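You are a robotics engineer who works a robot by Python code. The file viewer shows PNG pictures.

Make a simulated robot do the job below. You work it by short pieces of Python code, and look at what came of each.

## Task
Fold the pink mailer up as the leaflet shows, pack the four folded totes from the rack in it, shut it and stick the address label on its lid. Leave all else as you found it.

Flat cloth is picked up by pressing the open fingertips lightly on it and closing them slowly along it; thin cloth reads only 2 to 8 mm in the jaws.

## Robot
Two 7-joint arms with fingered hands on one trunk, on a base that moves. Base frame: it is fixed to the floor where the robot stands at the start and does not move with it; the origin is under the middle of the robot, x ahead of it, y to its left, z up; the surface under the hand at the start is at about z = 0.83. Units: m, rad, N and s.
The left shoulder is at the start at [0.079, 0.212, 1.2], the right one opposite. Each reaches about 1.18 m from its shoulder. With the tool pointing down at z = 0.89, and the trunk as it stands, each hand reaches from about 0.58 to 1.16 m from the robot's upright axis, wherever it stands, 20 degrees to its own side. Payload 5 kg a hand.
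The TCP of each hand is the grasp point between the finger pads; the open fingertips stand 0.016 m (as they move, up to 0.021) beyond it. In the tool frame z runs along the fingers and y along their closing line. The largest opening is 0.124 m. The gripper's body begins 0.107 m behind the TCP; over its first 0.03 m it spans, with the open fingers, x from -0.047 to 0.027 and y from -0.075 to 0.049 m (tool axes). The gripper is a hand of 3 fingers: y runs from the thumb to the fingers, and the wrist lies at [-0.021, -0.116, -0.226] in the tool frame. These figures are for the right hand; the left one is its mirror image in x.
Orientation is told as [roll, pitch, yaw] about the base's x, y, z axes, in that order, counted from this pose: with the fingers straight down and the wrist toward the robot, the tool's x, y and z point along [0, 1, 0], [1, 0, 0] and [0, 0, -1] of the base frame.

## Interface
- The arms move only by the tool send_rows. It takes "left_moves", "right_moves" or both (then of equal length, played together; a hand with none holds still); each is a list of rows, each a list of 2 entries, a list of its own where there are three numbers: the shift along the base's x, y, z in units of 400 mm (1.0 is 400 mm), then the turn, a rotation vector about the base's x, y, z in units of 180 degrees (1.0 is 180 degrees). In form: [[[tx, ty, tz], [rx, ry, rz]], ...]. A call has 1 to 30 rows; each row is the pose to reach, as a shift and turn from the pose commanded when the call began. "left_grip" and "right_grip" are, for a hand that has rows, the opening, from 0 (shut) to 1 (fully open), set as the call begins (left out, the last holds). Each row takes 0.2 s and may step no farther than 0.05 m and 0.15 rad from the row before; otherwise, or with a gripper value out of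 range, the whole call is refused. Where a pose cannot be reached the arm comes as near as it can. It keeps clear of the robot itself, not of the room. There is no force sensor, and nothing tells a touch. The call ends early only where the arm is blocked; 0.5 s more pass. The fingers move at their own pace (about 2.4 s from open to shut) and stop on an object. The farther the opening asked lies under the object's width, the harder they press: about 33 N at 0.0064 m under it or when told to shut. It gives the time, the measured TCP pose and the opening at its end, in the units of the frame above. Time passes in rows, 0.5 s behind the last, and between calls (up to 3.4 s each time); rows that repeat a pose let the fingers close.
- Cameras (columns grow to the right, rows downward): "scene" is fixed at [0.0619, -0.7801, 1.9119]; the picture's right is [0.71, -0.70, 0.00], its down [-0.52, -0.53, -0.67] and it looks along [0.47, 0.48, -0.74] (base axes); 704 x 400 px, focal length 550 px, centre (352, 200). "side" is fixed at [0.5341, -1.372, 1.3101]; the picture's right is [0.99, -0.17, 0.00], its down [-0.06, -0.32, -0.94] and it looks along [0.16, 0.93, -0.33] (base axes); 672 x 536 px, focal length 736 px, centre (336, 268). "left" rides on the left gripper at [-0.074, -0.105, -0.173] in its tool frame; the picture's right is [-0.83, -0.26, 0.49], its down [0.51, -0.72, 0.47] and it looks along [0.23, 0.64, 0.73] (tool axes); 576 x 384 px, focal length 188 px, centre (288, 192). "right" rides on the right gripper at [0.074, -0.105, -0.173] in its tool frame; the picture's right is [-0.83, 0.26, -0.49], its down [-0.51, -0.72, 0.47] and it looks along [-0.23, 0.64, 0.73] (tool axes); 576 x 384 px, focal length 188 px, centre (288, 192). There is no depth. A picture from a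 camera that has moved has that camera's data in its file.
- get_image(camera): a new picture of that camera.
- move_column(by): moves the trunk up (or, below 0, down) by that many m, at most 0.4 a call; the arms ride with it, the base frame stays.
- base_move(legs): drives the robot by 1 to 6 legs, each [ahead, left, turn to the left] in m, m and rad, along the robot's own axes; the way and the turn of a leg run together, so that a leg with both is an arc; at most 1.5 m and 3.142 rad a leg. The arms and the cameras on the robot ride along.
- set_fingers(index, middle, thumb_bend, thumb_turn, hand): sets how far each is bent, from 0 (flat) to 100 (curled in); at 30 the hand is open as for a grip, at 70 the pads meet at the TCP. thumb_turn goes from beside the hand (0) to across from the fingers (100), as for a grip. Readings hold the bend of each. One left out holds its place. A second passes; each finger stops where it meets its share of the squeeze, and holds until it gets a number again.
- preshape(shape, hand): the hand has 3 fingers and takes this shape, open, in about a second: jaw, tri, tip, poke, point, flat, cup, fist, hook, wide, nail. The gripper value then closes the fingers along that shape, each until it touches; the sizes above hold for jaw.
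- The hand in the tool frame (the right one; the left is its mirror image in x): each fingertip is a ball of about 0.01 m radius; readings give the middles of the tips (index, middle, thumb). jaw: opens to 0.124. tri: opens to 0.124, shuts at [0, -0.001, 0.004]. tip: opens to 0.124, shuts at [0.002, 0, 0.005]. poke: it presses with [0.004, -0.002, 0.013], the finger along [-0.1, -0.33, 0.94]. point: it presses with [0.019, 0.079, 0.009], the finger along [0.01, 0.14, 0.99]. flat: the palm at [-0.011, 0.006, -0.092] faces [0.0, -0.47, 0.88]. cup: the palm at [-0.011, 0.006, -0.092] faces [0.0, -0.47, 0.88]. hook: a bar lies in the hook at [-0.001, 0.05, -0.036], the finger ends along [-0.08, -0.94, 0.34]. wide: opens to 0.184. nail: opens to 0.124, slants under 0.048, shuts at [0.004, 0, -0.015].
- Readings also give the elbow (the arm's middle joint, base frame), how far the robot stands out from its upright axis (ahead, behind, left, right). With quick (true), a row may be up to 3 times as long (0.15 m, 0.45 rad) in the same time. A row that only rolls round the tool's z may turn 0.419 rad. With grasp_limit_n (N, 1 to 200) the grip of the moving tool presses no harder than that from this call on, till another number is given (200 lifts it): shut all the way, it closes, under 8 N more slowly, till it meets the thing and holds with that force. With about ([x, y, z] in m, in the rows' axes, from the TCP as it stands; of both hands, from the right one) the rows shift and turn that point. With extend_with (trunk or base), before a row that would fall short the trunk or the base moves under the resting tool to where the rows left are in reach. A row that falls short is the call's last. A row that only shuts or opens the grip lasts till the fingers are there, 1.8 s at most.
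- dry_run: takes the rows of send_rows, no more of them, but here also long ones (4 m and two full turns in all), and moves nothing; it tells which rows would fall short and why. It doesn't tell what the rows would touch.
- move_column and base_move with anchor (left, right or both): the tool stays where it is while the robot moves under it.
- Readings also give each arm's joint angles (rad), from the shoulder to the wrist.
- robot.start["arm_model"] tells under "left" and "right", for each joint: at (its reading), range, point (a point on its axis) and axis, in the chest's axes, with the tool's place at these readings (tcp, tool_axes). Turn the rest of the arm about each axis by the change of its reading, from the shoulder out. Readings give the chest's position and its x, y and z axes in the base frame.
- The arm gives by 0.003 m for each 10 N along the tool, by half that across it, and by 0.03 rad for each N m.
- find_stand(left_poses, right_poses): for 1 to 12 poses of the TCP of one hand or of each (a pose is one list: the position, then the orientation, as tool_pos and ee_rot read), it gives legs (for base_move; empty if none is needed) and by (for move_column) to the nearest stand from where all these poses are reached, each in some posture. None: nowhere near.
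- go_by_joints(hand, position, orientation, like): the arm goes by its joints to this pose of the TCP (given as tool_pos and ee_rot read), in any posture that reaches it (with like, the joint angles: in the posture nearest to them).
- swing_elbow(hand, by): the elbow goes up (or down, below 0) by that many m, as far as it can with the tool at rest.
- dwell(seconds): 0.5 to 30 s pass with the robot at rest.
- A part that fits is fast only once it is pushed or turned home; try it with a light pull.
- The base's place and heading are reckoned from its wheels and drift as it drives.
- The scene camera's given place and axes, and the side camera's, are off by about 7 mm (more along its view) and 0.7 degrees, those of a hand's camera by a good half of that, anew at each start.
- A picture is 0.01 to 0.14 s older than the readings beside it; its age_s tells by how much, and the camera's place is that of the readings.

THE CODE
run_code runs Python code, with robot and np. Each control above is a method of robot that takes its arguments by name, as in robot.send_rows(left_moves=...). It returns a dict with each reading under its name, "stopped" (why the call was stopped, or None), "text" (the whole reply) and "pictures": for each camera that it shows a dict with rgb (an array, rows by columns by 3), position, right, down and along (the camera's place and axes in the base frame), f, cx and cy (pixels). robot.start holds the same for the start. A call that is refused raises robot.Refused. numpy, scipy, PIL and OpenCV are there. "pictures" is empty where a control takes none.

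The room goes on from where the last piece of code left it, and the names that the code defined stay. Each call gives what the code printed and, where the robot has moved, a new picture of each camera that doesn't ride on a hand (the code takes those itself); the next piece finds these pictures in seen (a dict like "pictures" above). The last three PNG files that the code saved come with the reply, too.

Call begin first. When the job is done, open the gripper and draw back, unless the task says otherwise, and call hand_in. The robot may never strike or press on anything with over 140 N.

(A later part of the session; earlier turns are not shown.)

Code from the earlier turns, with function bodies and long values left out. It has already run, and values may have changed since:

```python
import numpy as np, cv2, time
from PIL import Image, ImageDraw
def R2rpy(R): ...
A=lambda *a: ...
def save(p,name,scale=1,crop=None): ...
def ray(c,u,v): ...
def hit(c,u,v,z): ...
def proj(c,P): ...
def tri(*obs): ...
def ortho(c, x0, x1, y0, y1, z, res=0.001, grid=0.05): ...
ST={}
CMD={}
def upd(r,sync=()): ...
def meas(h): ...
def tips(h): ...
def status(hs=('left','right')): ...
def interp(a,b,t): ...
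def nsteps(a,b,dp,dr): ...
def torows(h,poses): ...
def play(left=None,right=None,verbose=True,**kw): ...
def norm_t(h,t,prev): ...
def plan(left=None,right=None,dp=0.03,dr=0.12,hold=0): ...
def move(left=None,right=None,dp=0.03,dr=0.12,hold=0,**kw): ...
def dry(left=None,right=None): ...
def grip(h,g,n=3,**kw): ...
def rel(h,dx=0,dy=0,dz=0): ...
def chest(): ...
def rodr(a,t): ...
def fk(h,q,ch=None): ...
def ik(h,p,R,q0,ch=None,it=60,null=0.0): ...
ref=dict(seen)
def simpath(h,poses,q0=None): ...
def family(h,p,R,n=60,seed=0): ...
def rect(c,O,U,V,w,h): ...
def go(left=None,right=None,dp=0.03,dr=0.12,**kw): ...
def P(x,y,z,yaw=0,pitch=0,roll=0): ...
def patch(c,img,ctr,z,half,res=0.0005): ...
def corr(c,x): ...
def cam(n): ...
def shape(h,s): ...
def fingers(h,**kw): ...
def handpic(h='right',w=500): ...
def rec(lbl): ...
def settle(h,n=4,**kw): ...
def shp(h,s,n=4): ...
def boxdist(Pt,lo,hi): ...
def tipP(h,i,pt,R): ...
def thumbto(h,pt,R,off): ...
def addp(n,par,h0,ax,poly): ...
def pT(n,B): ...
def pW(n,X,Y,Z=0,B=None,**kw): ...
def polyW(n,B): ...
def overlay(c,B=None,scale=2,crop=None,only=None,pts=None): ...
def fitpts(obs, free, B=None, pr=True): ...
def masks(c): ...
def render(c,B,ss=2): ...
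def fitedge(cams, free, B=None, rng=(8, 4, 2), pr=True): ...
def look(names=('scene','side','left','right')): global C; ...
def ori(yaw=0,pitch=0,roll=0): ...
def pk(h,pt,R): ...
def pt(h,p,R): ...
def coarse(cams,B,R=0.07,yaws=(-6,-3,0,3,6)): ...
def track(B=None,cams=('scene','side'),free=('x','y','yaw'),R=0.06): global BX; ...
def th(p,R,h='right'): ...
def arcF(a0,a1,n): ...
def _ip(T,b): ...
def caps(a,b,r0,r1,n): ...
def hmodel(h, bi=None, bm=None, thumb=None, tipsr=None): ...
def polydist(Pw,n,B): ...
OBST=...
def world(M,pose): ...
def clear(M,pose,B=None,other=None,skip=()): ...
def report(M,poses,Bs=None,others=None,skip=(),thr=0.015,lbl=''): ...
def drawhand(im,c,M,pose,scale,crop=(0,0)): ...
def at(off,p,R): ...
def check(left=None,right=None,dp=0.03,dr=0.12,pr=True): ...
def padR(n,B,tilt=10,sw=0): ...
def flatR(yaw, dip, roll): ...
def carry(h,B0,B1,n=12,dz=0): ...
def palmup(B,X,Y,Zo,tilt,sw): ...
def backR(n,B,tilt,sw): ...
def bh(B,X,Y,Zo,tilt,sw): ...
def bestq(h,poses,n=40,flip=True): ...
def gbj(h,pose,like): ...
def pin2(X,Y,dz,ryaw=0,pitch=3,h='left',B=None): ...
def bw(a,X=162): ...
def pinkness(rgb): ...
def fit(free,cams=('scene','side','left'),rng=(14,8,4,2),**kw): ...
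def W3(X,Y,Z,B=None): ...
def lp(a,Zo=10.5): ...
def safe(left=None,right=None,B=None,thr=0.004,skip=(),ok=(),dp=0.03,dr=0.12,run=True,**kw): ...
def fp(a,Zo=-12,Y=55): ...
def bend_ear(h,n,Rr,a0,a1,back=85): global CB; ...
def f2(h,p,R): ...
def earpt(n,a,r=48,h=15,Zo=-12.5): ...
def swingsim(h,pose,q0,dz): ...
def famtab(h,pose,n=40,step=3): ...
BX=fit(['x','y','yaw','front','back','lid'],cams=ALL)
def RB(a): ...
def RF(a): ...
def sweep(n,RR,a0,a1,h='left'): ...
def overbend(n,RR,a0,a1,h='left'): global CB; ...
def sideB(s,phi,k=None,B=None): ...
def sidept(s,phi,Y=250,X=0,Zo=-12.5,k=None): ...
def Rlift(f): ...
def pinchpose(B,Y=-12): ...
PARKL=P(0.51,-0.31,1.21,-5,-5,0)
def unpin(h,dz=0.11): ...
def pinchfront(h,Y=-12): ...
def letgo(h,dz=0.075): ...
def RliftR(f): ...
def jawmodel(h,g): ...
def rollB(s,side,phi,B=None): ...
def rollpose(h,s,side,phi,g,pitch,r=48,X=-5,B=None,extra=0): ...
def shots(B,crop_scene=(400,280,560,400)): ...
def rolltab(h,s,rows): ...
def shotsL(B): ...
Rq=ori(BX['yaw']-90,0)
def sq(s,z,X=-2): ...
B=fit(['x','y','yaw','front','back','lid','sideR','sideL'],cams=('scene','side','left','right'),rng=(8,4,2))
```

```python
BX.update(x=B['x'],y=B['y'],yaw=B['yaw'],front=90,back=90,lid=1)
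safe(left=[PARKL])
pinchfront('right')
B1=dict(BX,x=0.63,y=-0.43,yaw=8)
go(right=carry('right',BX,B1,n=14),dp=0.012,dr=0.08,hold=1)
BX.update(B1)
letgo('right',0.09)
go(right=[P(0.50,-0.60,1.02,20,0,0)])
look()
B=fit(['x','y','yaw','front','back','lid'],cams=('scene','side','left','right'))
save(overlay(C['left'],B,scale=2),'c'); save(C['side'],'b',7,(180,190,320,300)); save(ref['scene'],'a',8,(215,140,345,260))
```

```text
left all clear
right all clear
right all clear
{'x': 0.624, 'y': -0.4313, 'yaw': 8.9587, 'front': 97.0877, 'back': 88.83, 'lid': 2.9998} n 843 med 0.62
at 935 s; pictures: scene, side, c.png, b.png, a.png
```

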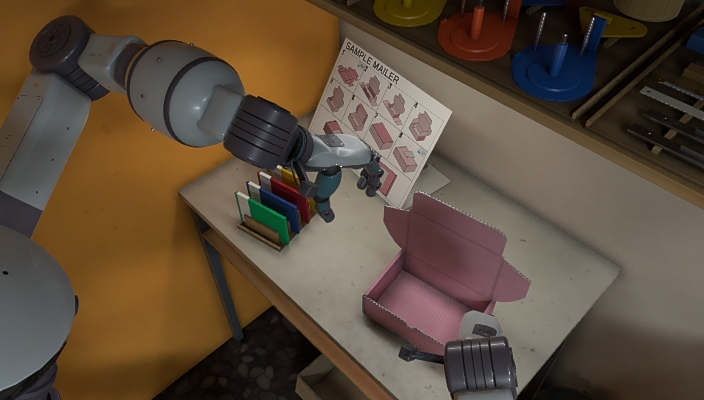

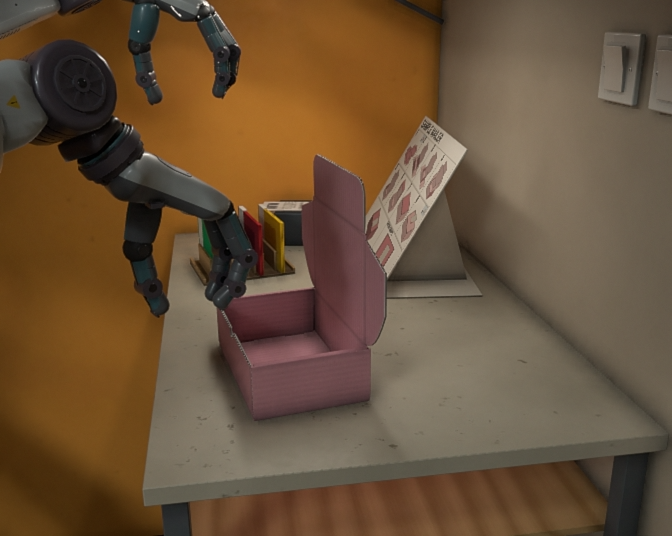

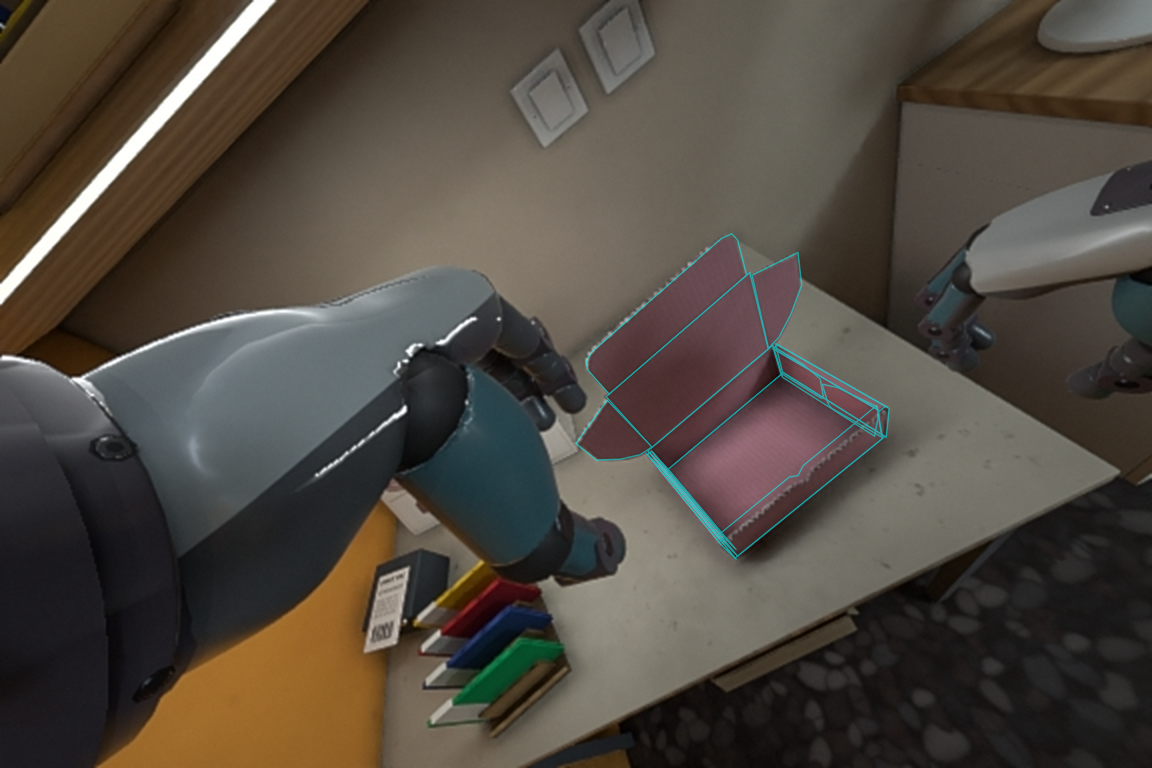

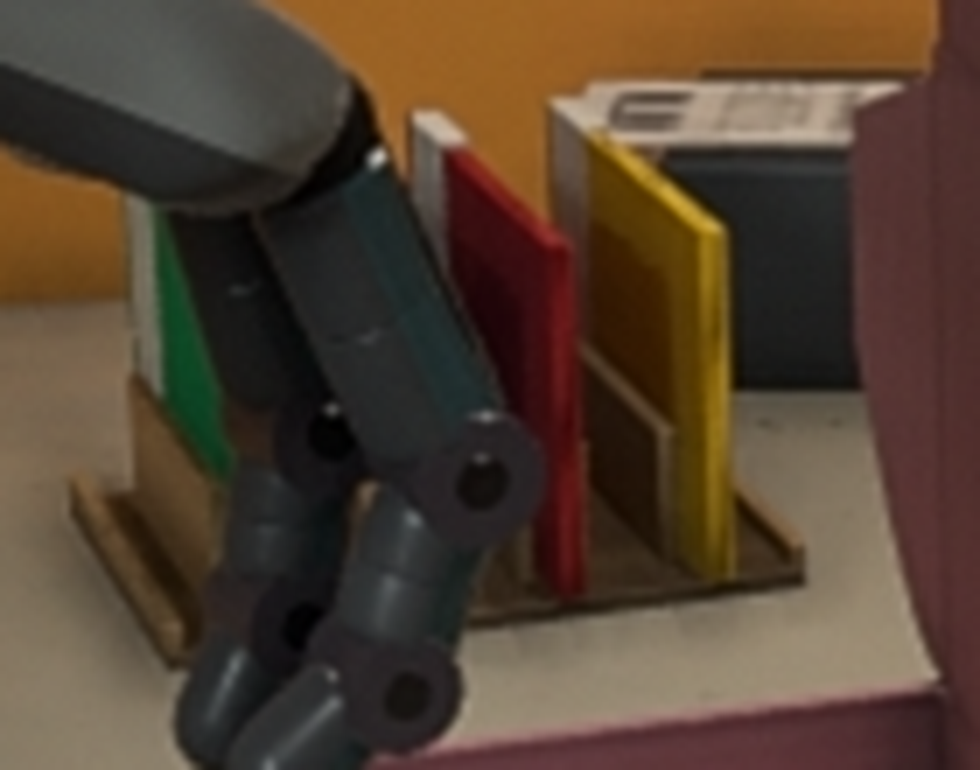

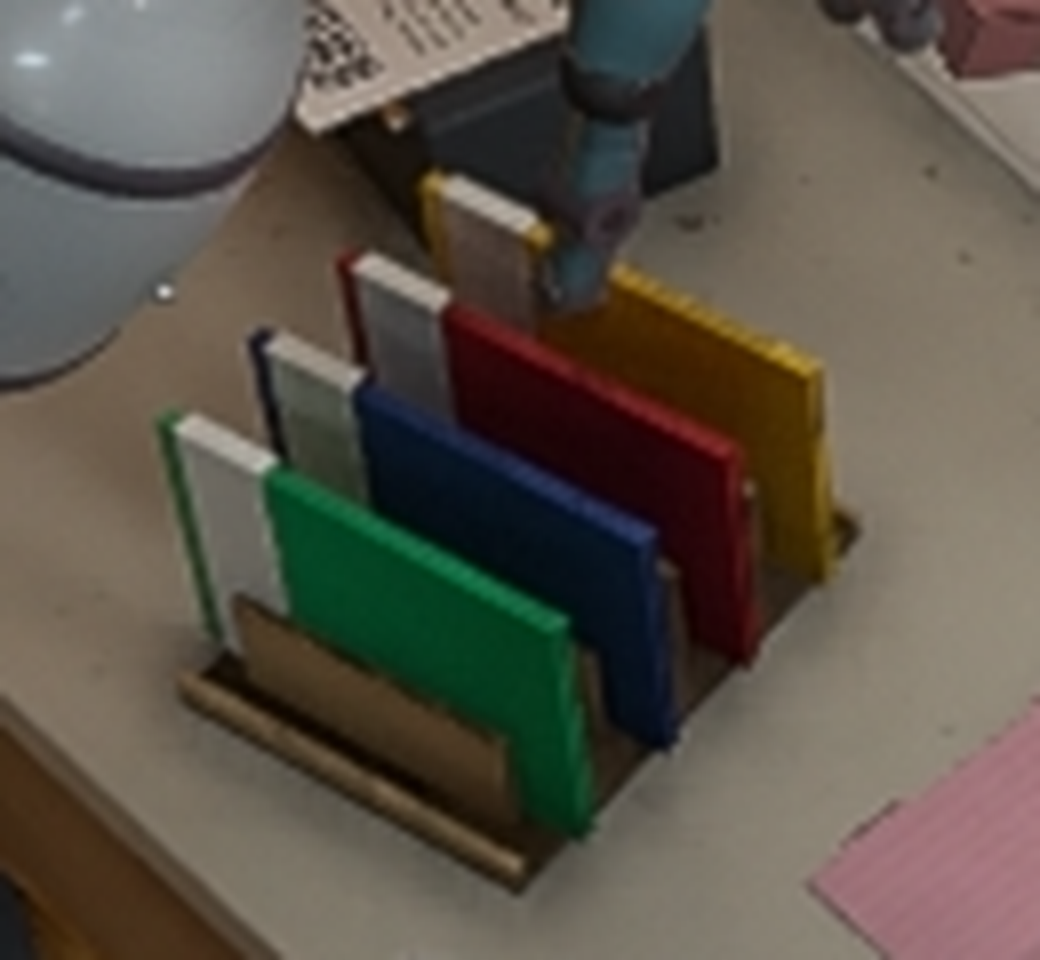

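```python
BX.update(x=B['x'],y=B['y'],yaw=B['yaw'],front=90,back=90,lid=1)
q0=np.array(ST['left_joint angles']); print(q0)
r=fk('left',q0); print(r[0],np.round(r[2],3))
for q in ([0.3,0.2,0,2.1,0,-0.9,0],[0.3,0.2,0,2.1,0,0.9,0],[0.3,0.2,0,2.1,0,0,1.57],[0.3,0.2,0,2.1,0,-0.9,1.57],[0.4,0.2,-0.1,2.0,0,-1.2,1.57]):
    p,R,J=fk('left',A(q))[:3]; print(q,'tcp',p.round(2),'rpy',np.degrees(R2rpy(R)).round(0),'elbow',J[3].round(2),'wrist',J[5].round(2))
```

```text
[ 2.524  0.572 -1.538  2.025  1.293 -1.51   1.384]
[ 0.5099 -0.3071  1.2111] [[-0.079 -0.152  1.201]
 [-0.079 -0.068  1.201]
 [ 0.031  0.009  1.251]
 [ 0.305  0.16   1.377]
 [ 0.35   0.023  1.403]
 [ 0.378 -0.275  1.426]
 [ 0.414 -0.278  1.385]]
[0.3, 0.2, 0, 2.1, 0, -0.9, 0] tcp [ 0.47 -0.01  0.65] rpy [ 12. -18.  -6.] elbow [-0.15  0.03  0.74] wrist [ 0.28 -0.01  0.83]
[0.3, 0.2, 0, 2.1, 0, 0.9, 0] tcp [ 0.41 -0.08  1.04] rpy [ 159.  -56. -165.] elbow [-0.15  0.03  0.74] wrist [ 0.28 -0.01  0.83]
[0.3, 0.2, 0, 2.1, 0, 0, 1.57] tcp [ 0.51 -0.08  0.91] rpy [-97. -19.  50.] elbow [-0.15  0.03  0.74] wrist [ 0.28 -0.01  0.83]
[0.3, 0.2, 0, 2.1, 0, -0.9, 1.57] tcp [ 0.5  -0.04  0.7 ] rpy [-55.  10.  57.] elbow [-0.15  0.03  0.74] wrist [ 0.28 -0.01  0.83]
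[0.4, 0.2, -0.1, 2.0, 0, -1.2, 1.57] tcp [ 0.49 -0.08  0.63] rpy [-39.  19.  60.] elbow [-0.1   0.02  0.73] wrist [ 0.33 -0.05  0.82]
at 935 s; pictures: none, as the robot has not moved
```

```python
W1=P(0.36,-0.42,0.98,-5,-5,0)
print(check(left=[P(0.42,-0.36,1.12,-5,-5,0),W1]))
report(hmodel('left'),plan([P(0.42,-0.36,1.12,-5,-5,0),W1],None,0.012,0.08)['left'],BX,others=(hmodel('right'),meas('right')),thr=0.08)
fam=family('left',*W1,n=60)
for q,e in fam[::3]: print(q.round(2),e.round(2))
PK=P(0.29,0.02,0.64,-10,5,0)
print()
for q,e in family('left',*PK,n=40)[::3]: print(q.round(2),e.round(2))
```

```text
left maxerr 0.0000 qend [ 2.31  0.25 -1.76  2.3   0.97 -1.63  2.  ] margin [0.45 0.65 0.81 0.21 1.59 0.38 1.  ] 
   elbow min [0.31 0.01 1.3 ] max [0.38 0.15 1.37] wrist end [ 0.23 -0.39  1.19] rack 0.276 table 0.337 shelf 0.176
True
 all clear
[ 1.87  0.26 -1.41  2.3   0.72 -1.98  1.69] [0.38 0.02 1.1 ]
[ 1.87  0.26 -1.41  2.3   0.73 -1.98  1.69] [0.38 0.02 1.1 ]
[ 1.87  0.26 -1.41  2.3   0.73 -1.97  1.69] [0.38 0.02 1.1 ]
[ 1.88  0.26 -1.41  2.3   0.73 -1.97  1.7 ] [0.38 0.02 1.1 ]
[ 1.88  0.26 -1.42  2.3   0.73 -1.97  1.7 ] [0.38 0.02 1.1 ]
[ 1.88  0.26 -1.42  2.3   0.73 -1.97  1.7 ] [0.38 0.02 1.11]
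[ 1.88  0.26 -1.42  2.3   0.74 -1.97  1.7 ] [0.38 0.02 1.11]
[ 1.89  0.26 -1.43  2.3   0.74 -1.96  1.71] [0.38 0.02 1.11]
[ 1.9   0.26 -1.43  2.3   0.75 -1.96  1.71] [0.38 0.02 1.11]
[ 1.91  0.26 -1.44  2.3   0.75 -1.95  1.72] [0.39 0.02 1.12]
[ 1.93  0.26 -1.46  2.3   0.77 -1.93  1.74] [0.39 0.02 1.13]
[ 1.95  0.27 -1.47  2.3   0.78 -1.92  1.75] [0.39 0.02 1.14]
[ 1.99  0.27 -1.51  2.3   0.81 -1.89  1.79] [0.39 0.02 1.16]
[ 2.42  0.23 -1.84  2.3   1.01 -1.54  2.06] [0.37 0.   1.34]

[ 0.2  -0.06  0.36  2.29  0.33 -1.47 -0.47] [-0.2  -0.08  0.74]
[ 0.18  0.01  0.32  2.29  0.35 -1.45 -0.39] [-0.21 -0.05  0.74]
[ 0.36 -0.36  0.58  2.29  0.21 -1.57 -0.81] [-0.12 -0.22  0.75]
[ 0.11  0.3   0.17  2.29  0.41 -1.33 -0.09] [-0.23  0.08  0.77]
[ 0.09  0.41  0.12  2.29  0.42 -1.28  0.02] [-0.23  0.13  0.79]
[ 0.08  0.52  0.06  2.29  0.43 -1.23  0.14] [-0.22  0.17  0.81]
[ 0.09  0.82 -0.12  2.29  0.42 -1.09  0.46] [-0.18  0.28  0.89]
[ 0.37  1.22 -0.59  2.29  0.32 -0.93  0.95] [-0.08  0.37  1.02]
[ 0.44  1.25 -0.68  2.29  0.31 -0.91  1.  ] [-0.06  0.38  1.03]
[ 0.58  1.3  -0.85  2.29  0.28 -0.9   1.08] [-0.05  0.38  1.05]
[ 0.82  1.34 -1.12  2.29  0.25 -0.87  1.17] [-0.02  0.39  1.07]
[ 1.04  1.35 -1.36  2.29  0.23 -0.86  1.25] [-0.    0.39  1.08]
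[ 1.21  1.36 -1.55  2.29  0.21 -0.85  1.3 ] [0.01 0.39 1.1 ]
[ 1.62  1.34 -2.    2.29  0.16 -0.83  1.43] [0.04 0.39 1.12]
at 935 s; pictures: none, as the robot has not moved
```

```python
qa=ik('left',*W1,A([2.31,0.25,-1.76,2.3,0.97,-1.63,2.0]))[0]
qb=ik('left',*PK,A([0.16,0.12,0.25,2.29,0.38,-1.4,-0.25]))[0]; print(qb.round(2))
ML=hmodel('left')
def jpath(h,qs,n=8,pr=True):
    M=hmodel(h); out=[]
    for a,b in zip(qs[:-1],qs[1:]):
        for t in np.linspace(0,1,n+1)[1:]:
            q=a+(b-a)*t; p,R,J=fk(h,q)[:3]; c=clear(M,(p,R)); k=min(c,key=lambda k:c[k][0]); Wd=world(M,(p,R))
            out.append((q,(p,R)))
            if pr: print('tcp',p.round(2),'rpy',np.degrees(R2rpy(R)).round(0),'el',J[3].round(2),'wr',J[5].round(2),'hand x %.2f..%.2f'%(Wd[:,0].min(),Wd[:,0].max()),k,'%.3f'%c[k][0])
    return out
JP=jpath('left',[qa,qb],10)
```

```text
[ 0.14  0.13  0.26  2.29  0.38 -1.4  -0.26]
tcp [ 0.32 -0.48  0.99] rpy [ -6.  -1. -18.] el [0.39 0.01 1.2 ] wr [ 0.22 -0.4   1.21] hand x 0.20..0.39 table 0.161
tcp [ 0.3  -0.51  1.01] rpy [-14.  -2. -27.] el [0.39 0.   1.11] wr [ 0.22 -0.39  1.22] hand x 0.18..0.37 table 0.190
tcp [ 0.3  -0.53  1.03] rpy [-20.  -5. -33.] el [0.36 0.   1.01] wr [ 0.24 -0.37  1.23] hand x 0.19..0.38 table 0.210
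tcp [ 0.33 -0.52  1.04] rpy [-26. -10. -34.] el [ 0.31 -0.    0.93] wr [ 0.27 -0.34  1.22] hand x 0.22..0.40 table 0.212
tcp [ 0.37 -0.48  1.03] rpy [-29. -13. -32.] el [ 0.25 -0.    0.86] wr [ 0.31 -0.29  1.19] hand x 0.26..0.44 front 0.175
tcp [ 0.42 -0.42  0.99] rpy [-29. -15. -27.] el [ 0.17 -0.    0.8 ] wr [ 0.33 -0.23  1.14] hand x 0.29..0.49 front 0.108
tcp [ 0.44 -0.33  0.92] rpy [-26. -15. -21.] el [ 0.08 -0.    0.75] wr [ 0.34 -0.17  1.07] hand x 0.31..0.51 front 0.028
tcp [ 0.44 -0.23  0.82] rpy [-20. -11. -16.] el [-0.02  0.    0.73] wr [ 0.32 -0.09  1.  ] hand x 0.30..0.51 table -0.010
tcp [ 0.39 -0.11  0.72] rpy [-11.  -4. -13.] el [-0.12  0.    0.73] wr [ 0.27 -0.02  0.93] hand x 0.26..0.46 table -0.012
tcp [0.29 0.02 0.64] rpy [ -0.   5. -10.] el [-0.22  0.    0.75] wr [0.2  0.06 0.87] hand x 0.19..0.37 table 0.102
at 935 s; pictures: none, as the robot has not moved
```

```python
q1=A([1.45,0.25,-1.0,2.3,0.65,-1.75,1.25]); q2=A([0.65,0.2,-0.55,2.4,0.5,-1.85,0.6])
JP=jpath('left',[qa,q1,q2,qb],5)
```

```text
tcp [ 0.34 -0.46  0.98] rpy [ -4.  -3. -12.] el [0.39 0.01 1.22] wr [ 0.22 -0.39  1.2 ] hand x 0.21..0.41 table 0.151
tcp [ 0.32 -0.48  0.99] rpy [ -8.  -2. -17.] el [0.39 0.01 1.14] wr [ 0.22 -0.39  1.21] hand x 0.20..0.40 table 0.162
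tcp [ 0.33 -0.49  1.  ] rpy [-13.  -2. -20.] el [0.38 0.02 1.07] wr [ 0.23 -0.38  1.21] hand x 0.21..0.40 table 0.168
tcp [ 0.34 -0.48  1.  ] rpy [-16.  -2. -21.] el [0.35 0.02 1.  ] wr [ 0.25 -0.36  1.21] hand x 0.22..0.41 table 0.165
tcp [ 0.36 -0.46  0.99] rpy [-19.  -2. -20.] el [0.31 0.02 0.93] wr [ 0.27 -0.33  1.2 ] hand x 0.25..0.43 front 0.149
tcp [ 0.35 -0.45  0.96] rpy [-20.   1. -22.] el [0.26 0.02 0.88] wr [ 0.28 -0.31  1.17] hand x 0.25..0.42 table 0.124
tcp [ 0.33 -0.43  0.93] rpy [-21.   4. -23.] el [0.21 0.01 0.83] wr [ 0.28 -0.29  1.14] hand x 0.24..0.41 table 0.100
tcp [ 0.32 -0.4   0.89] rpy [-22.   6. -24.] el [0.15 0.01 0.79] wr [ 0.27 -0.27  1.1 ] hand x 0.24..0.40 table 0.076
tcp [ 0.29 -0.37  0.85] rpy [-22.  10. -25.] el [0.08 0.01 0.76] wr [ 0.27 -0.25  1.07] hand x 0.23..0.38 table 0.068
tcp [ 0.27 -0.34  0.81] rpy [-23.  13. -26.] el [0.01 0.01 0.74] wr [ 0.25 -0.22  1.03] hand x 0.21..0.35 table 0.080
tcp [ 0.3  -0.3   0.78] rpy [-22.  10. -23.] el [-0.03  0.01  0.73] wr [ 0.27 -0.17  1.  ] hand x 0.23..0.38 table 0.049
tcp [ 0.32 -0.24  0.75] rpy [-20.   7. -20.] el [-0.08  0.01  0.73] wr [ 0.27 -0.12  0.97] hand x 0.24..0.40 table 0.031
tcp [ 0.33 -0.16  0.71] rpy [-15.   5. -16.] el [-0.13  0.01  0.73] wr [ 0.26 -0.06  0.94] hand x 0.24..0.41 table 0.035
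tcp [ 0.32 -0.08  0.68] rpy [ -8.   4. -13.] el [-0.17  0.01  0.74] wr [ 0.24 -0.    0.9 ] hand x 0.22..0.40 table 0.059
tcp [0.29 0.02 0.64] rpy [ -0.   5. -10.] el [-0.22  0.    0.75] wr [0.2  0.06 0.87] hand x 0.19..0.37 table 0.102
at 935 s; pictures: none, as the robot has not moved
```

```python
q2=A([0.55,0.2,-0.5,2.4,0.5,-1.85,0.6]); q3=A([0.25,0.16,-0.08,2.35,0.43,-1.68,0.12])
JP=jpath('left',[qa,q1,q2,q3,qb],2)
PARKPATH=[(qa,W1)]+JP
go(right=[P(0.52,-0.68,1.05,20,0,0)])
go(left=[P(0.42,-0.36,1.12,-5,-5,0),W1])
status()
for q,p in JP[:4]:
    gbj('left',p,q); print(np.round(ST['left_joint angles'],2),np.round(ST['left_elbow'],2),np.round(meas('left')[0]-p[0],3))
```

```text
tcp [ 0.32 -0.48  1.  ] rpy [-10.  -2. -19.] el [0.38 0.01 1.11] wr [ 0.23 -0.39  1.21] hand x 0.20..0.40 table 0.166
tcp [ 0.36 -0.46  0.99] rpy [-19.  -2. -20.] el [0.31 0.02 0.93] wr [ 0.27 -0.33  1.2 ] hand x 0.25..0.43 front 0.149
tcp [ 0.32 -0.41  0.9 ] rpy [-23.   7. -23.] el [0.16 0.01 0.79] wr [ 0.28 -0.28  1.11] hand x 0.24..0.40 table 0.077
tcp [ 0.24 -0.33  0.78] rpy [-25.  18. -24.] el [-0.03  0.01  0.73] wr [ 0.24 -0.2   1.  ] hand x 0.20..0.33 table 0.102
tcp [ 0.26 -0.26  0.73] rpy [-23.  16. -21.] el [-0.1   0.01  0.73] wr [ 0.25 -0.14  0.96] hand x 0.21..0.35 table 0.087
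tcp [ 0.26 -0.17  0.68] rpy [-17.  16. -17.] el [-0.17  0.01  0.74] wr [ 0.23 -0.07  0.91] hand x 0.20..0.34 table 0.103
tcp [ 0.28 -0.08  0.66] rpy [-10.   9. -13.] el [-0.2   0.01  0.74] wr [ 0.22 -0.01  0.89] hand x 0.20..0.36 table 0.095
tcp [0.29 0.02 0.64] rpy [ -0.   5. -10.] el [-0.22  0.    0.75] wr [0.2  0.06 0.87] hand x 0.19..0.37 table 0.102
left p [ 0.3597 -0.4194  0.9787] rpy [ 0.1 -5.2 -5. ] err mm [-0.3  0.6 -1.3] deg [ 0.1 -0.2  0. ] gap 0.0671 bend [48.0, 48.0, 49.0, 100.0]
    q [2.302, 0.253, -1.756, 2.304, 0.958, -1.637, 2.0] elbow [0.3814, 0.0154, 1.2936]
right p [ 0.5211 -0.6821  1.0485] rpy [ 0.2  0.3 20.1] err mm [ 1.1 -2.1 -1.5] deg [0.1 0.4 0.1] gap 0.0449 bend [56.0, 56.0, 55.0, 100.0]
    q [1.902, 1.377, -1.194, 1.981, 1.454, -1.138, 0.269] elbow [0.0405, -0.9575, 1.1898]
[ 1.84  0.25 -1.34  2.3   0.79 -1.72  1.59] [0.38 0.01 1.09] [0.001 0.    0.001]
[ 1.68  0.36 -1.2   2.3   0.77 -1.58  1.44] [0.35 0.07 1.02] [0.    0.001 0.   ]
[ 1.38  0.5  -1.12  2.35  0.77 -1.5   1.3 ] [0.26 0.13 0.93] [-0.     0.001 -0.001]
[ 0.9   0.6  -0.89  2.4   0.72 -1.53  1.04] [0.09 0.18 0.82] [ 0.001  0.001 -0.001]
at 946 s; pictures: scene, side
```

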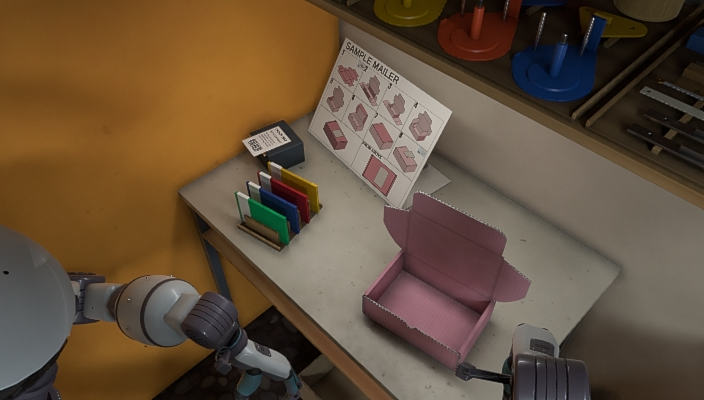

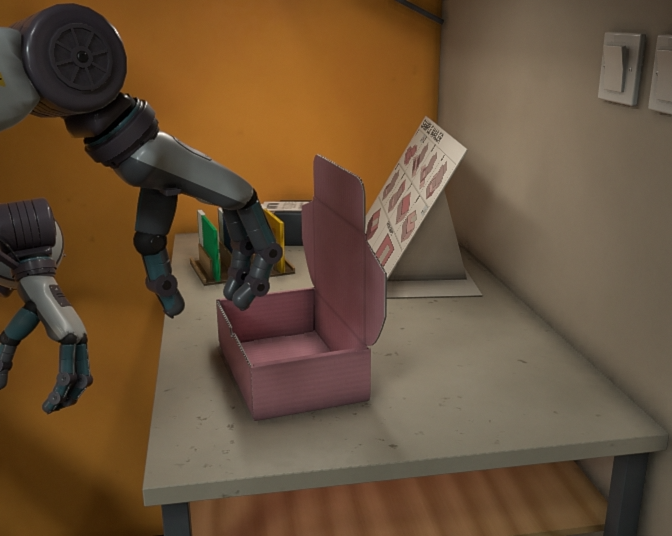

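```python
r=upd(robot.swing_elbow(hand='left',by=-0.08),('left',)); print(r['stopped']); print(r['text'][:300])
status()
for dz,dy in ((-0.12,0),(-0.15,-0.03)):
    print(check(left=[rel('left',0,dy,dz)]))
```

```text
None
clock: 947.4
left_tool_pos: [0.2415, -0.3275, 0.781]
left_ee_rot: [-0.44, 0.313, -0.41]
left_finger_gap: 0.0671
left_shape: jaw
left_bend: [48.0, 48.0, 49.0, 100.0]
left_fingertips: [[-0.0085, 0.044, 0.0043], [0.0152, 0.0431, 0.0052], [-0.0005, -0.0454, 0.0035]]
left_joint angles: [0.63, 0.33, -0.58
left p [ 0.2415 -0.3275  0.781 ] rpy [-25.2  17.9 -23.5] err mm [0. 0. 0.] deg [0. 0. 0.] gap 0.0671 bend [48.0, 48.0, 49.0, 100.0]
    q [0.63, 0.33, -0.588, 2.403, 0.585, -1.765, 0.74] elbow [-0.0013, 0.0679, 0.748]
right p [ 0.5212 -0.6822  1.048 ] rpy [ 0.2  0.3 20.1] err mm [ 1.2 -2.2 -2. ] deg [0.1 0.4 0.1] gap 0.0449 bend [56.0, 56.0, 55.0, 100.0]
    q [1.894, 1.377, -1.178, 1.981, 1.454, -1.143, 0.269] elbow [0.0427, -0.9547, 1.1892]
left maxerr 0.0000 qend [ 0.5   0.38 -0.62  2.23  0.5  -1.48  0.62] margin [1.65 0.75 1.94 0.15 2.3  0.31 2.29] 
   elbow min [-0.06  0.07  0.75] max [-0.02  0.09  0.75] wrist end [ 0.24 -0.2   0.88] rack 0.205 table 0.120 shelf 0.494
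True
left maxerr 0.0000 qend [ 0.5   0.34 -0.68  2.15  0.45 -1.43  0.62] margin [1.65 0.74 1.89 0.14 2.31 0.3  2.28] 
   elbow min [-0.06  0.07  0.74] max [-0.02  0.07  0.74] wrist end [ 0.24 -0.23  0.85] rack 0.209 table 0.115 shelf 0.490
True
at 947 s; pictures: scene, side
```

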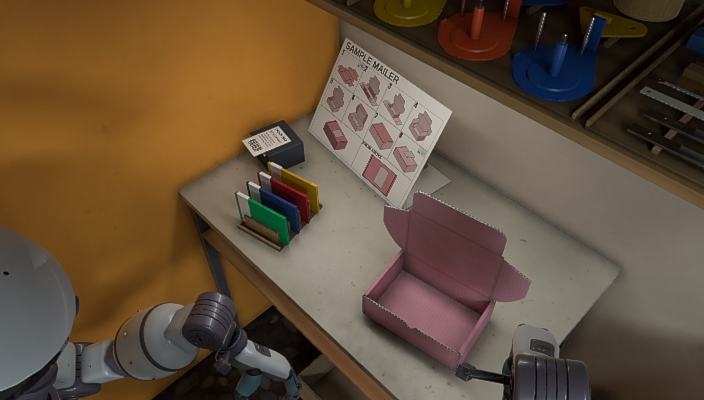

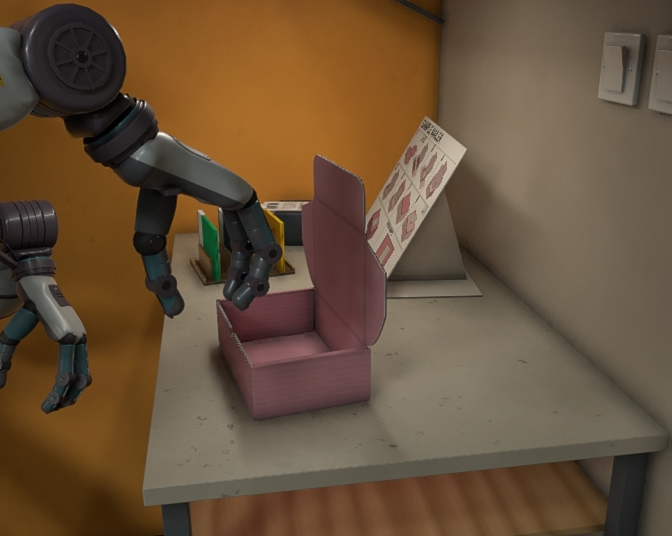

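```python
for i in range(2):
    go(left=[rel('left',0,-0.01,-0.07)],dp=0.02); print(np.round(ST['left_elbow'],3))
look(('scene','side')); CA=dict(C)
way=[P(0.50,-0.55,1.12,15,0,0),P(0.50,-0.25,1.10,10,0,0),P(0.50,-0.10,1.04,10,-5,0)]
print(dry(right=way)['text'][:200])
safe(right=way)
status()
look(); save(C['right'],'a',2); save(CA['scene'],'b',8,(215,140,345,260))
```

```text
[-0.038  0.078  0.746]
[-0.06   0.076  0.742]
every row is in reach
right fingertips at the last pose, as now bent (base frame): [[0.53, -0.087, 1.037], [0.535, -0.11, 1.037], [0.469, -0.106, 1.034]]
right all clear
left p [ 0.242  -0.3476  0.6408] rpy [-25.   18.  -23.5] err mm [ 0.5 -0.1 -0.2] deg [ 0.2  0.  -0.1] gap 0.0671 bend [48.0, 48.0, 49.0, 100.0]
    q [0.501, 0.354, -0.661, 2.175, 0.463, -1.449, 0.614] elbow [-0.0609, 0.0774, 0.7445]
right p [ 0.5016 -0.0998  1.0382] rpy [ 0.1 -4.4 10.1] err mm [ 1.6  0.2 -1.8] deg [0.  0.6 0.1] gap 0.0449 bend [56.0, 56.0, 55.0, 100.0]
    q [2.073, 0.264, -1.429, 1.953, 0.876, -1.632, 1.44] elbow [0.3912, -0.5823, 1.1956]
at 955 s; pictures: scene, side, a.png, b.png
```

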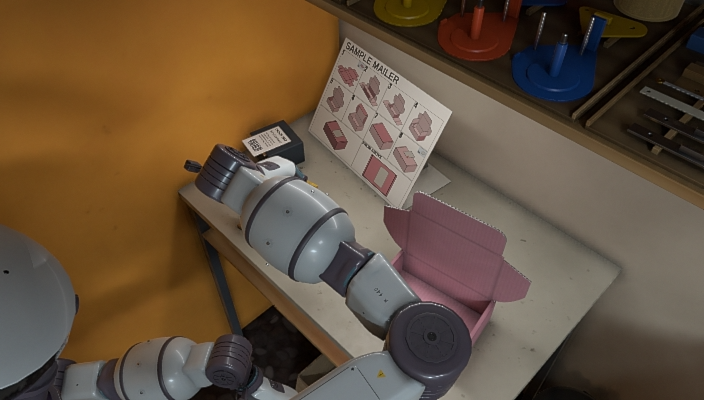

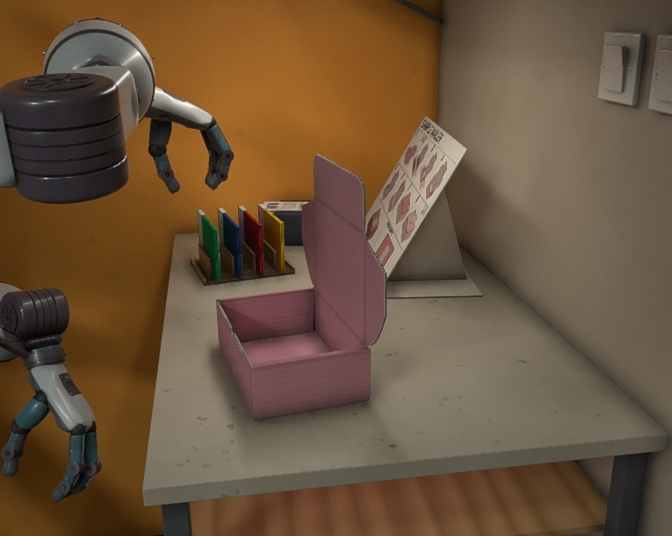

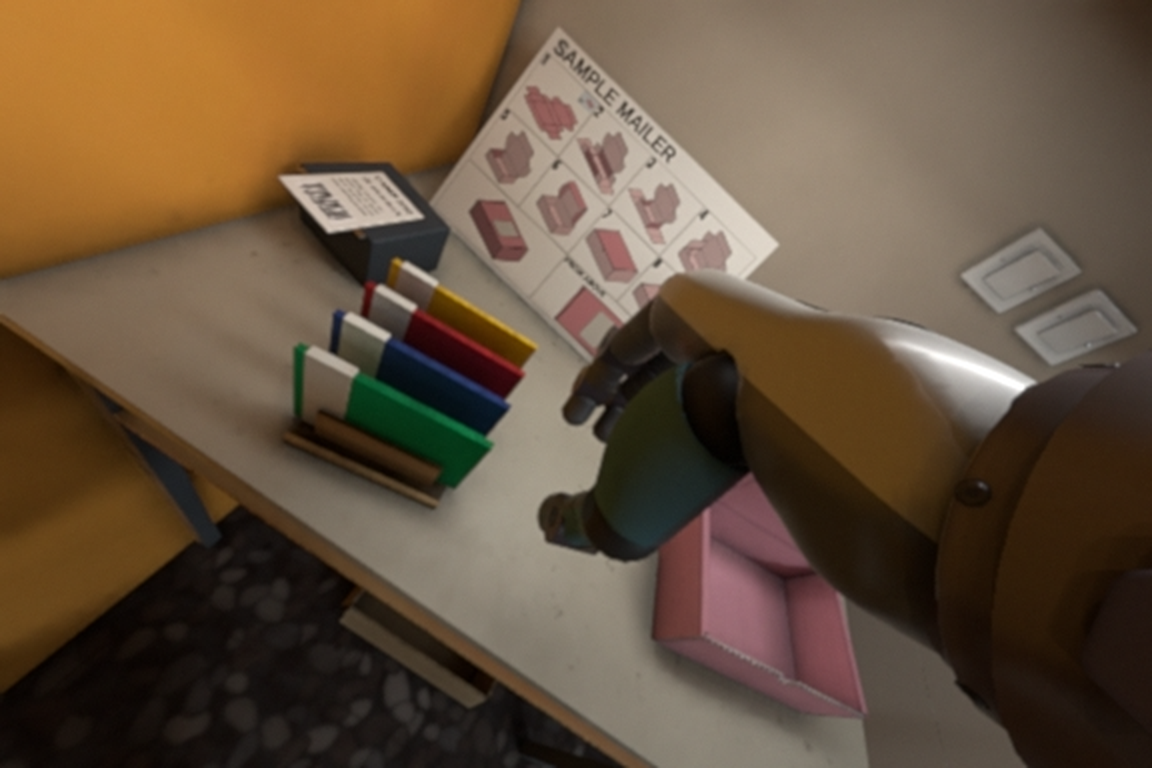

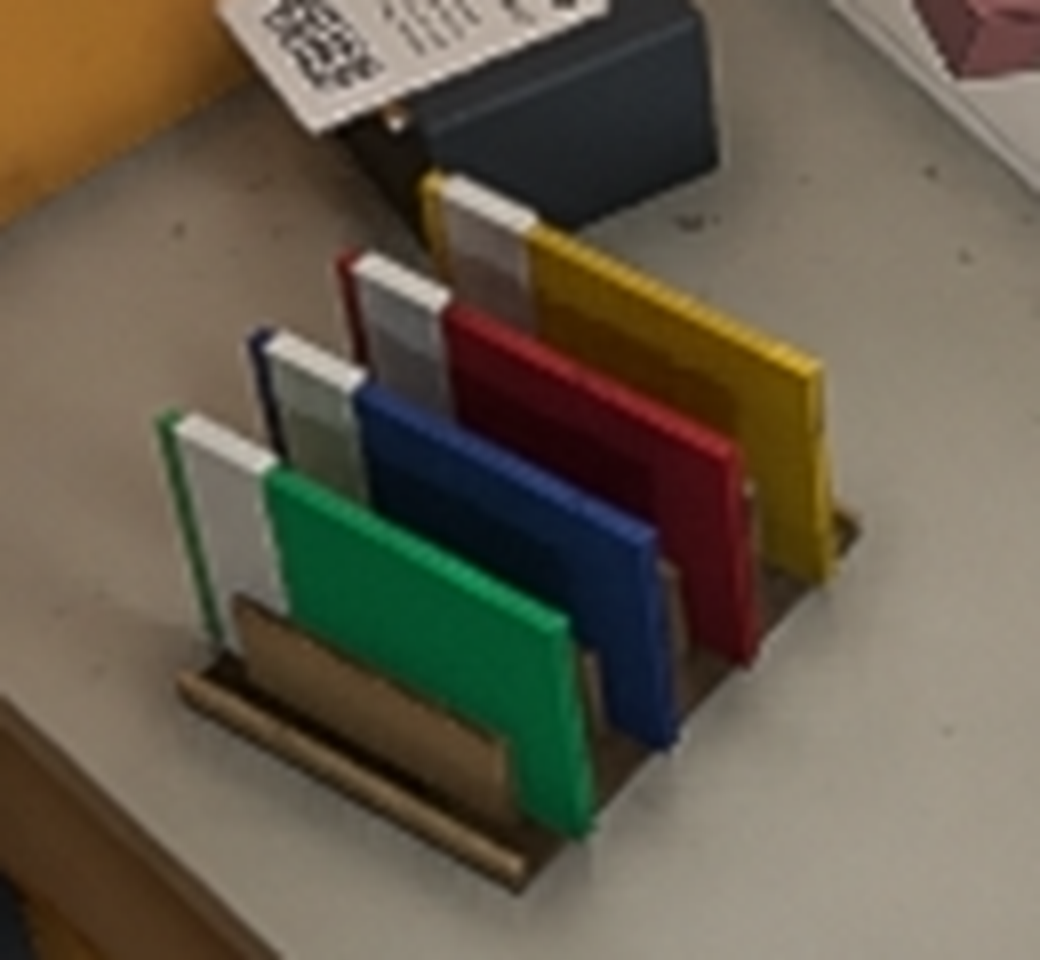

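```python
CR1=dict(C)
save(C['right'],'a',7,(130,115,285,260)); save(C['side'],'b',9,(185,195,300,295))
```

```text
at 955 s; pictures: a.png, b.png
```

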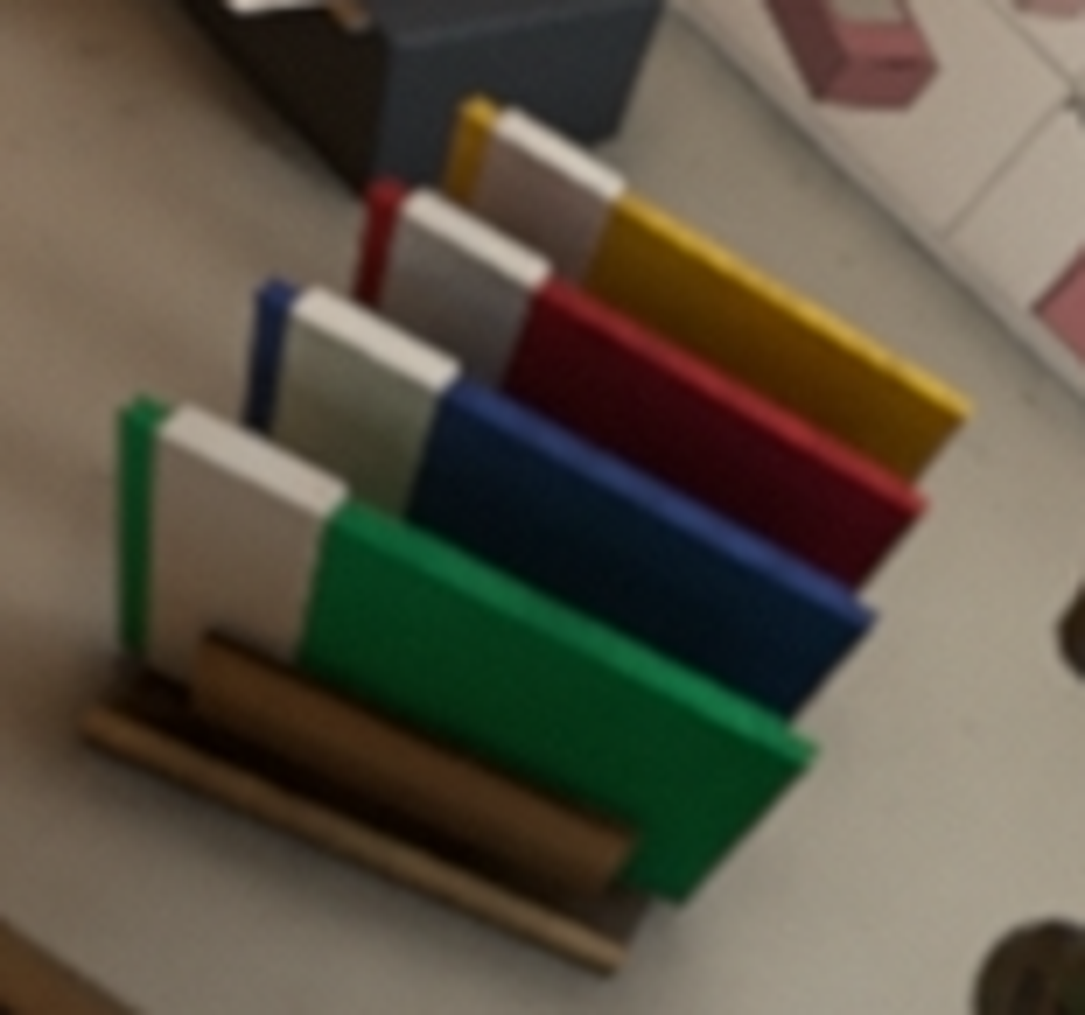

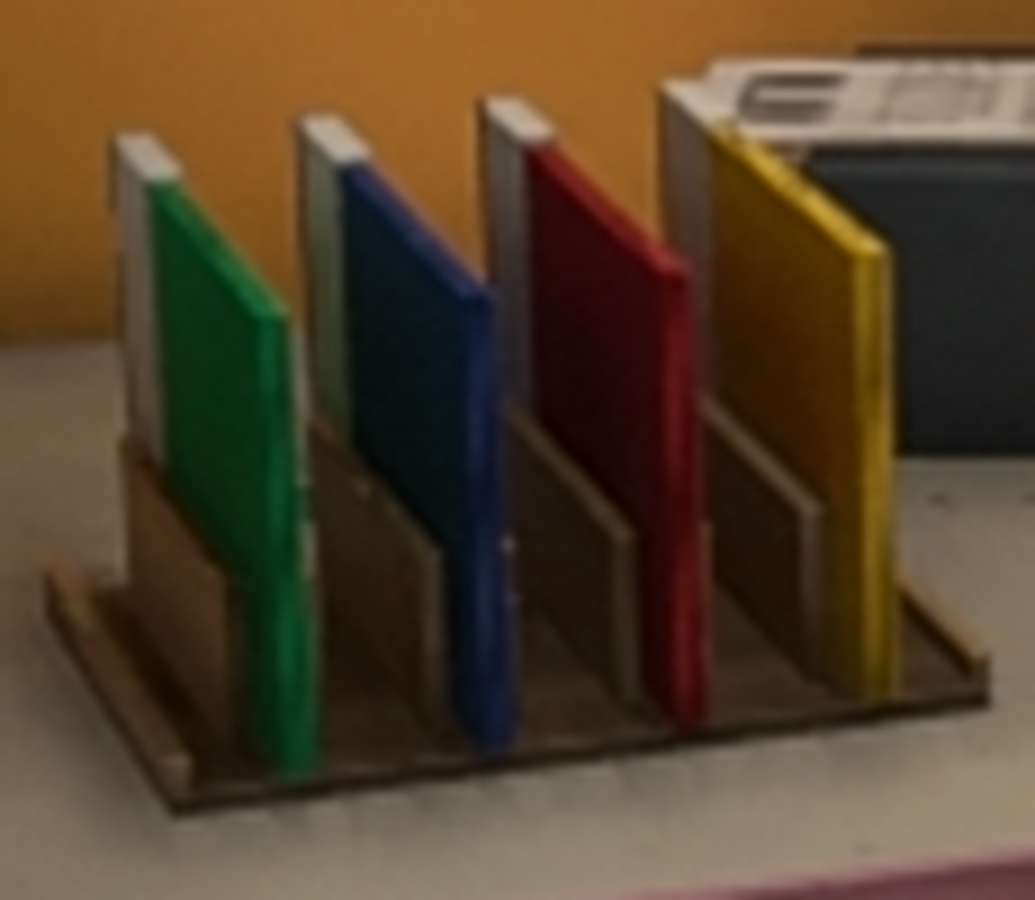

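```python
sc=lambda u,v:(CA['scene'],215+u/8,140+v/8); rt=lambda u,v:(CR1['right'],130+u/7,115+v/7); sd=lambda u,v:(CR1['side'],185+u/9,195+v/9)
obs={'green':([sc(166,412),rt(131,403),sd(126,128)],[sc(562,622),rt(813,758),sd(273,318)],[sc(586,835),sd(298,778)]),
'blue':([sc(257,330),rt(268,285),sd(313,110)],[sc(650,535),rt(872,622),sd(477,295)],[sc(670,750),sd(498,752)]),
'red':([sc(346,255),rt(380,183),sd(497,92)],[sc(736,449),rt(923,510),sd(674,272)],[sc(749,662),sd(691,728)]),
'yellow':([sc(430,173),rt(471,99),sd(676,75)],[sc(817,368),rt(968,412),sd(870,250)],[sc(826,580),sd(880,702)])}
TOT={}
for k,o in obs.items():
    pts=[]
    for oo in o:
        p,res=tri(*oo); pts.append(p); print(k,p.round(4),res)
    TOT[k]=pts; d=pts[0]-pts[1]; print('  len %.3f yaw %.1f height %.3f'%(np.linalg.norm(d),np.degrees(np.arctan2(-d[0],d[1])),pts[1][2]-pts[2][2]))
print('thick',[np.linalg.norm(hit(*rt(*a),0.94)-hit(*rt(*b),0.94)).round(4) for a,b in (((328,514),(350,490)),((805,770),(820,748)))], 36/9/736*1.42)
```

```text
green [0.5073 0.0902 0.9387] [array([0. , 0.1]), array([ 0.1, -0.3]), array([-0.2,  0.1])]
green [ 0.5375 -0.0619  0.9375] [array([-0.2,  0.7]), array([-0. , -0.5]), array([ 0.3, -0.5])]
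green [ 0.5364 -0.0595  0.8369] [array([-0.1,  0.1]), array([ 0.1, -0.1])]
  len 0.155 yaw 11.2 height 0.101
blue [0.5487 0.0984 0.9387] [array([0.1, 0.1]), array([-0. , -0.4]), array([-0.2,  0.1])]
blue [ 0.5787 -0.0535  0.9373] [array([-0.2,  0.5]), array([ 0.1, -0.4]), array([ 0.2, -0.2])]
blue [ 0.5776 -0.0522  0.8369] [array([ 0. , -0.1]), array([-0.1,  0.1])]
  len 0.155 yaw 11.2 height 0.100
red [0.5902 0.1066 0.9386] [array([ 0.1, -0.4]), array([0. , 0.4]), array([-0.2,  0.2])]
red [ 0.6196 -0.0456  0.9376] [array([-0.3,  0.5]), array([ 0.2, -0.4]), array([ 0.3, -0.1])]
red [ 0.6191 -0.0426  0.8364] [array([-0.1,  0.1]), array([ 0.1, -0.1])]
  len 0.155 yaw 10.9 height 0.101
yellow [0.632  0.1162 0.9386] [array([ 0. , -0.1]), array([-0.1,  0.2]), array([ 0. , -0.1])]
yellow [ 0.6608 -0.0375  0.9377] [array([-0.2,  0.3]), array([ 0.1, -0.2]), array([ 0.2, -0.1])]
yellow [ 0.6602 -0.0345  0.8366] [array([-0.,  0.]), array([ 0.1, -0.1])]
  len 0.156 yaw 10.6 height 0.101
thick [np.float64(0.0074), np.float64(0.0069)] 0.007717391304347825
at 955 s; pictures: none, as the robot has not moved
```

```python
TY=11.0
TC={k:A(*((v[0]+v[1])/2)[:2],0.938) for k,v in TOT.items()}
for k in TC: TC[k][0]-=0.0003
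def totepts(top,R):  # R: tool-like axes (x along the length, y across, z down)
    return np.array([top+R@A(a*0.0775,b*0.004,c*0.101) for a in(-1,1) for b in(-1,1) for c in(0,1)])
def totedist(W,top,R):
    L=(W-top)@R; return boxdist(L,(-0.0775,-0.004,0),(0.0775,0.004,0.101))
def drawtote(im,c,top,R,scale,crop=(0,0),col=(0,255,255)):
    uv=(proj(c,totepts(top,R))-A(crop[:2]))*scale
    for i in range(8):
        for j in (1,2,4):
            if not i&j: cv2.line(im,tuple(uv[i].astype(int).tolist()),tuple(uv[i|j].astype(int).tolist()),col,1,cv2.LINE_AA)
    return im
def cropim(c,scale,crop): return np.array(Image.fromarray(c['rgb'].astype(np.uint8)).crop(crop).resize((int((crop[2]-crop[0])*scale),int((crop[3]-crop[1])*scale)),Image.LANCZOS))
RT=ori(TY,0)
def tgrasp(k,depth=0.011,fwd=0.001,dz=0): return (TC[k]+RT@A(0.002,fwd,depth-dz),RT)
for g in (0.14,0.2):
    M,y=jawmodel('right',g); W=world(M,tgrasp('yellow'))
    for k in ('yellow','red'):
        d=totedist(W,TC[k],RT)-M[0][:,3]; print(g,k,'%.1f'%(d.min()*1000),M[1][d.argmin()])
OBST_rack=OBST['rack']
grip('right',0.18)
print(ST['right_fingertips'])
way=[(tgrasp('yellow',dz=0.10)[0]+A(-0.03,-0.04,0),RT),tgrasp('yellow',dz=0.06),tgrasp('yellow',dz=0.035)]
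print(dry(right=way)['text'][:100]); go(right=way,dp=0.025,hold=1); status()
look()
cr=(190,110,390,290); im=cropim(C['right'],5,cr)
for k in TC: drawtote(im,C['right'],TC[k],RT,5,cr)
save(im,'a'); cr=(185,150,320,295); im=cropim(C['side'],7,cr)
for k in TC: drawtote(im,C['side'],TC[k],RT,7,cr)
save(im,'b')
```

```text
0.14 yellow 3.0 ttip
0.14 red 6.8 t2
0.2 yellow 6.8 ttip
0.2 red 4.0 t3
[[0.0082, 0.0196, 0.005], [-0.0145, 0.0211, 0.0061], [-0.0004, -0.0207, 0.0043]]
every row is in reach
right fingertips at the last pose, as now bent (base frame): [[0.666, 0.053, 0
left p [ 0.2418 -0.3479  0.6411] rpy [-25.   17.9 -23.5] err mm [ 0.3 -0.4  0.1] deg [ 0.2 -0.1 -0.1] gap 0.0671 bend [48.0, 48.0, 49.0, 100.0]
    q [0.497, 0.354, -0.663, 2.169, 0.463, -1.442, 0.613] elbow [-0.0635, 0.0778, 0.7453]
right p [0.6474 0.0425 0.962 ] rpy [ 0.5  0.1 10.8] err mm [0.7 1.  0. ] deg [ 0.4  0.2 -0.2] gap 0.0206 bend [63.0, 63.0, 63.0, 100.0]
    q [2.039, -0.08, -1.527, 1.236, 0.918, -1.326, 1.19] elbow [0.3934, -0.4199, 1.1773]
at 959 s; pictures: scene, side, a.png, b.png
```

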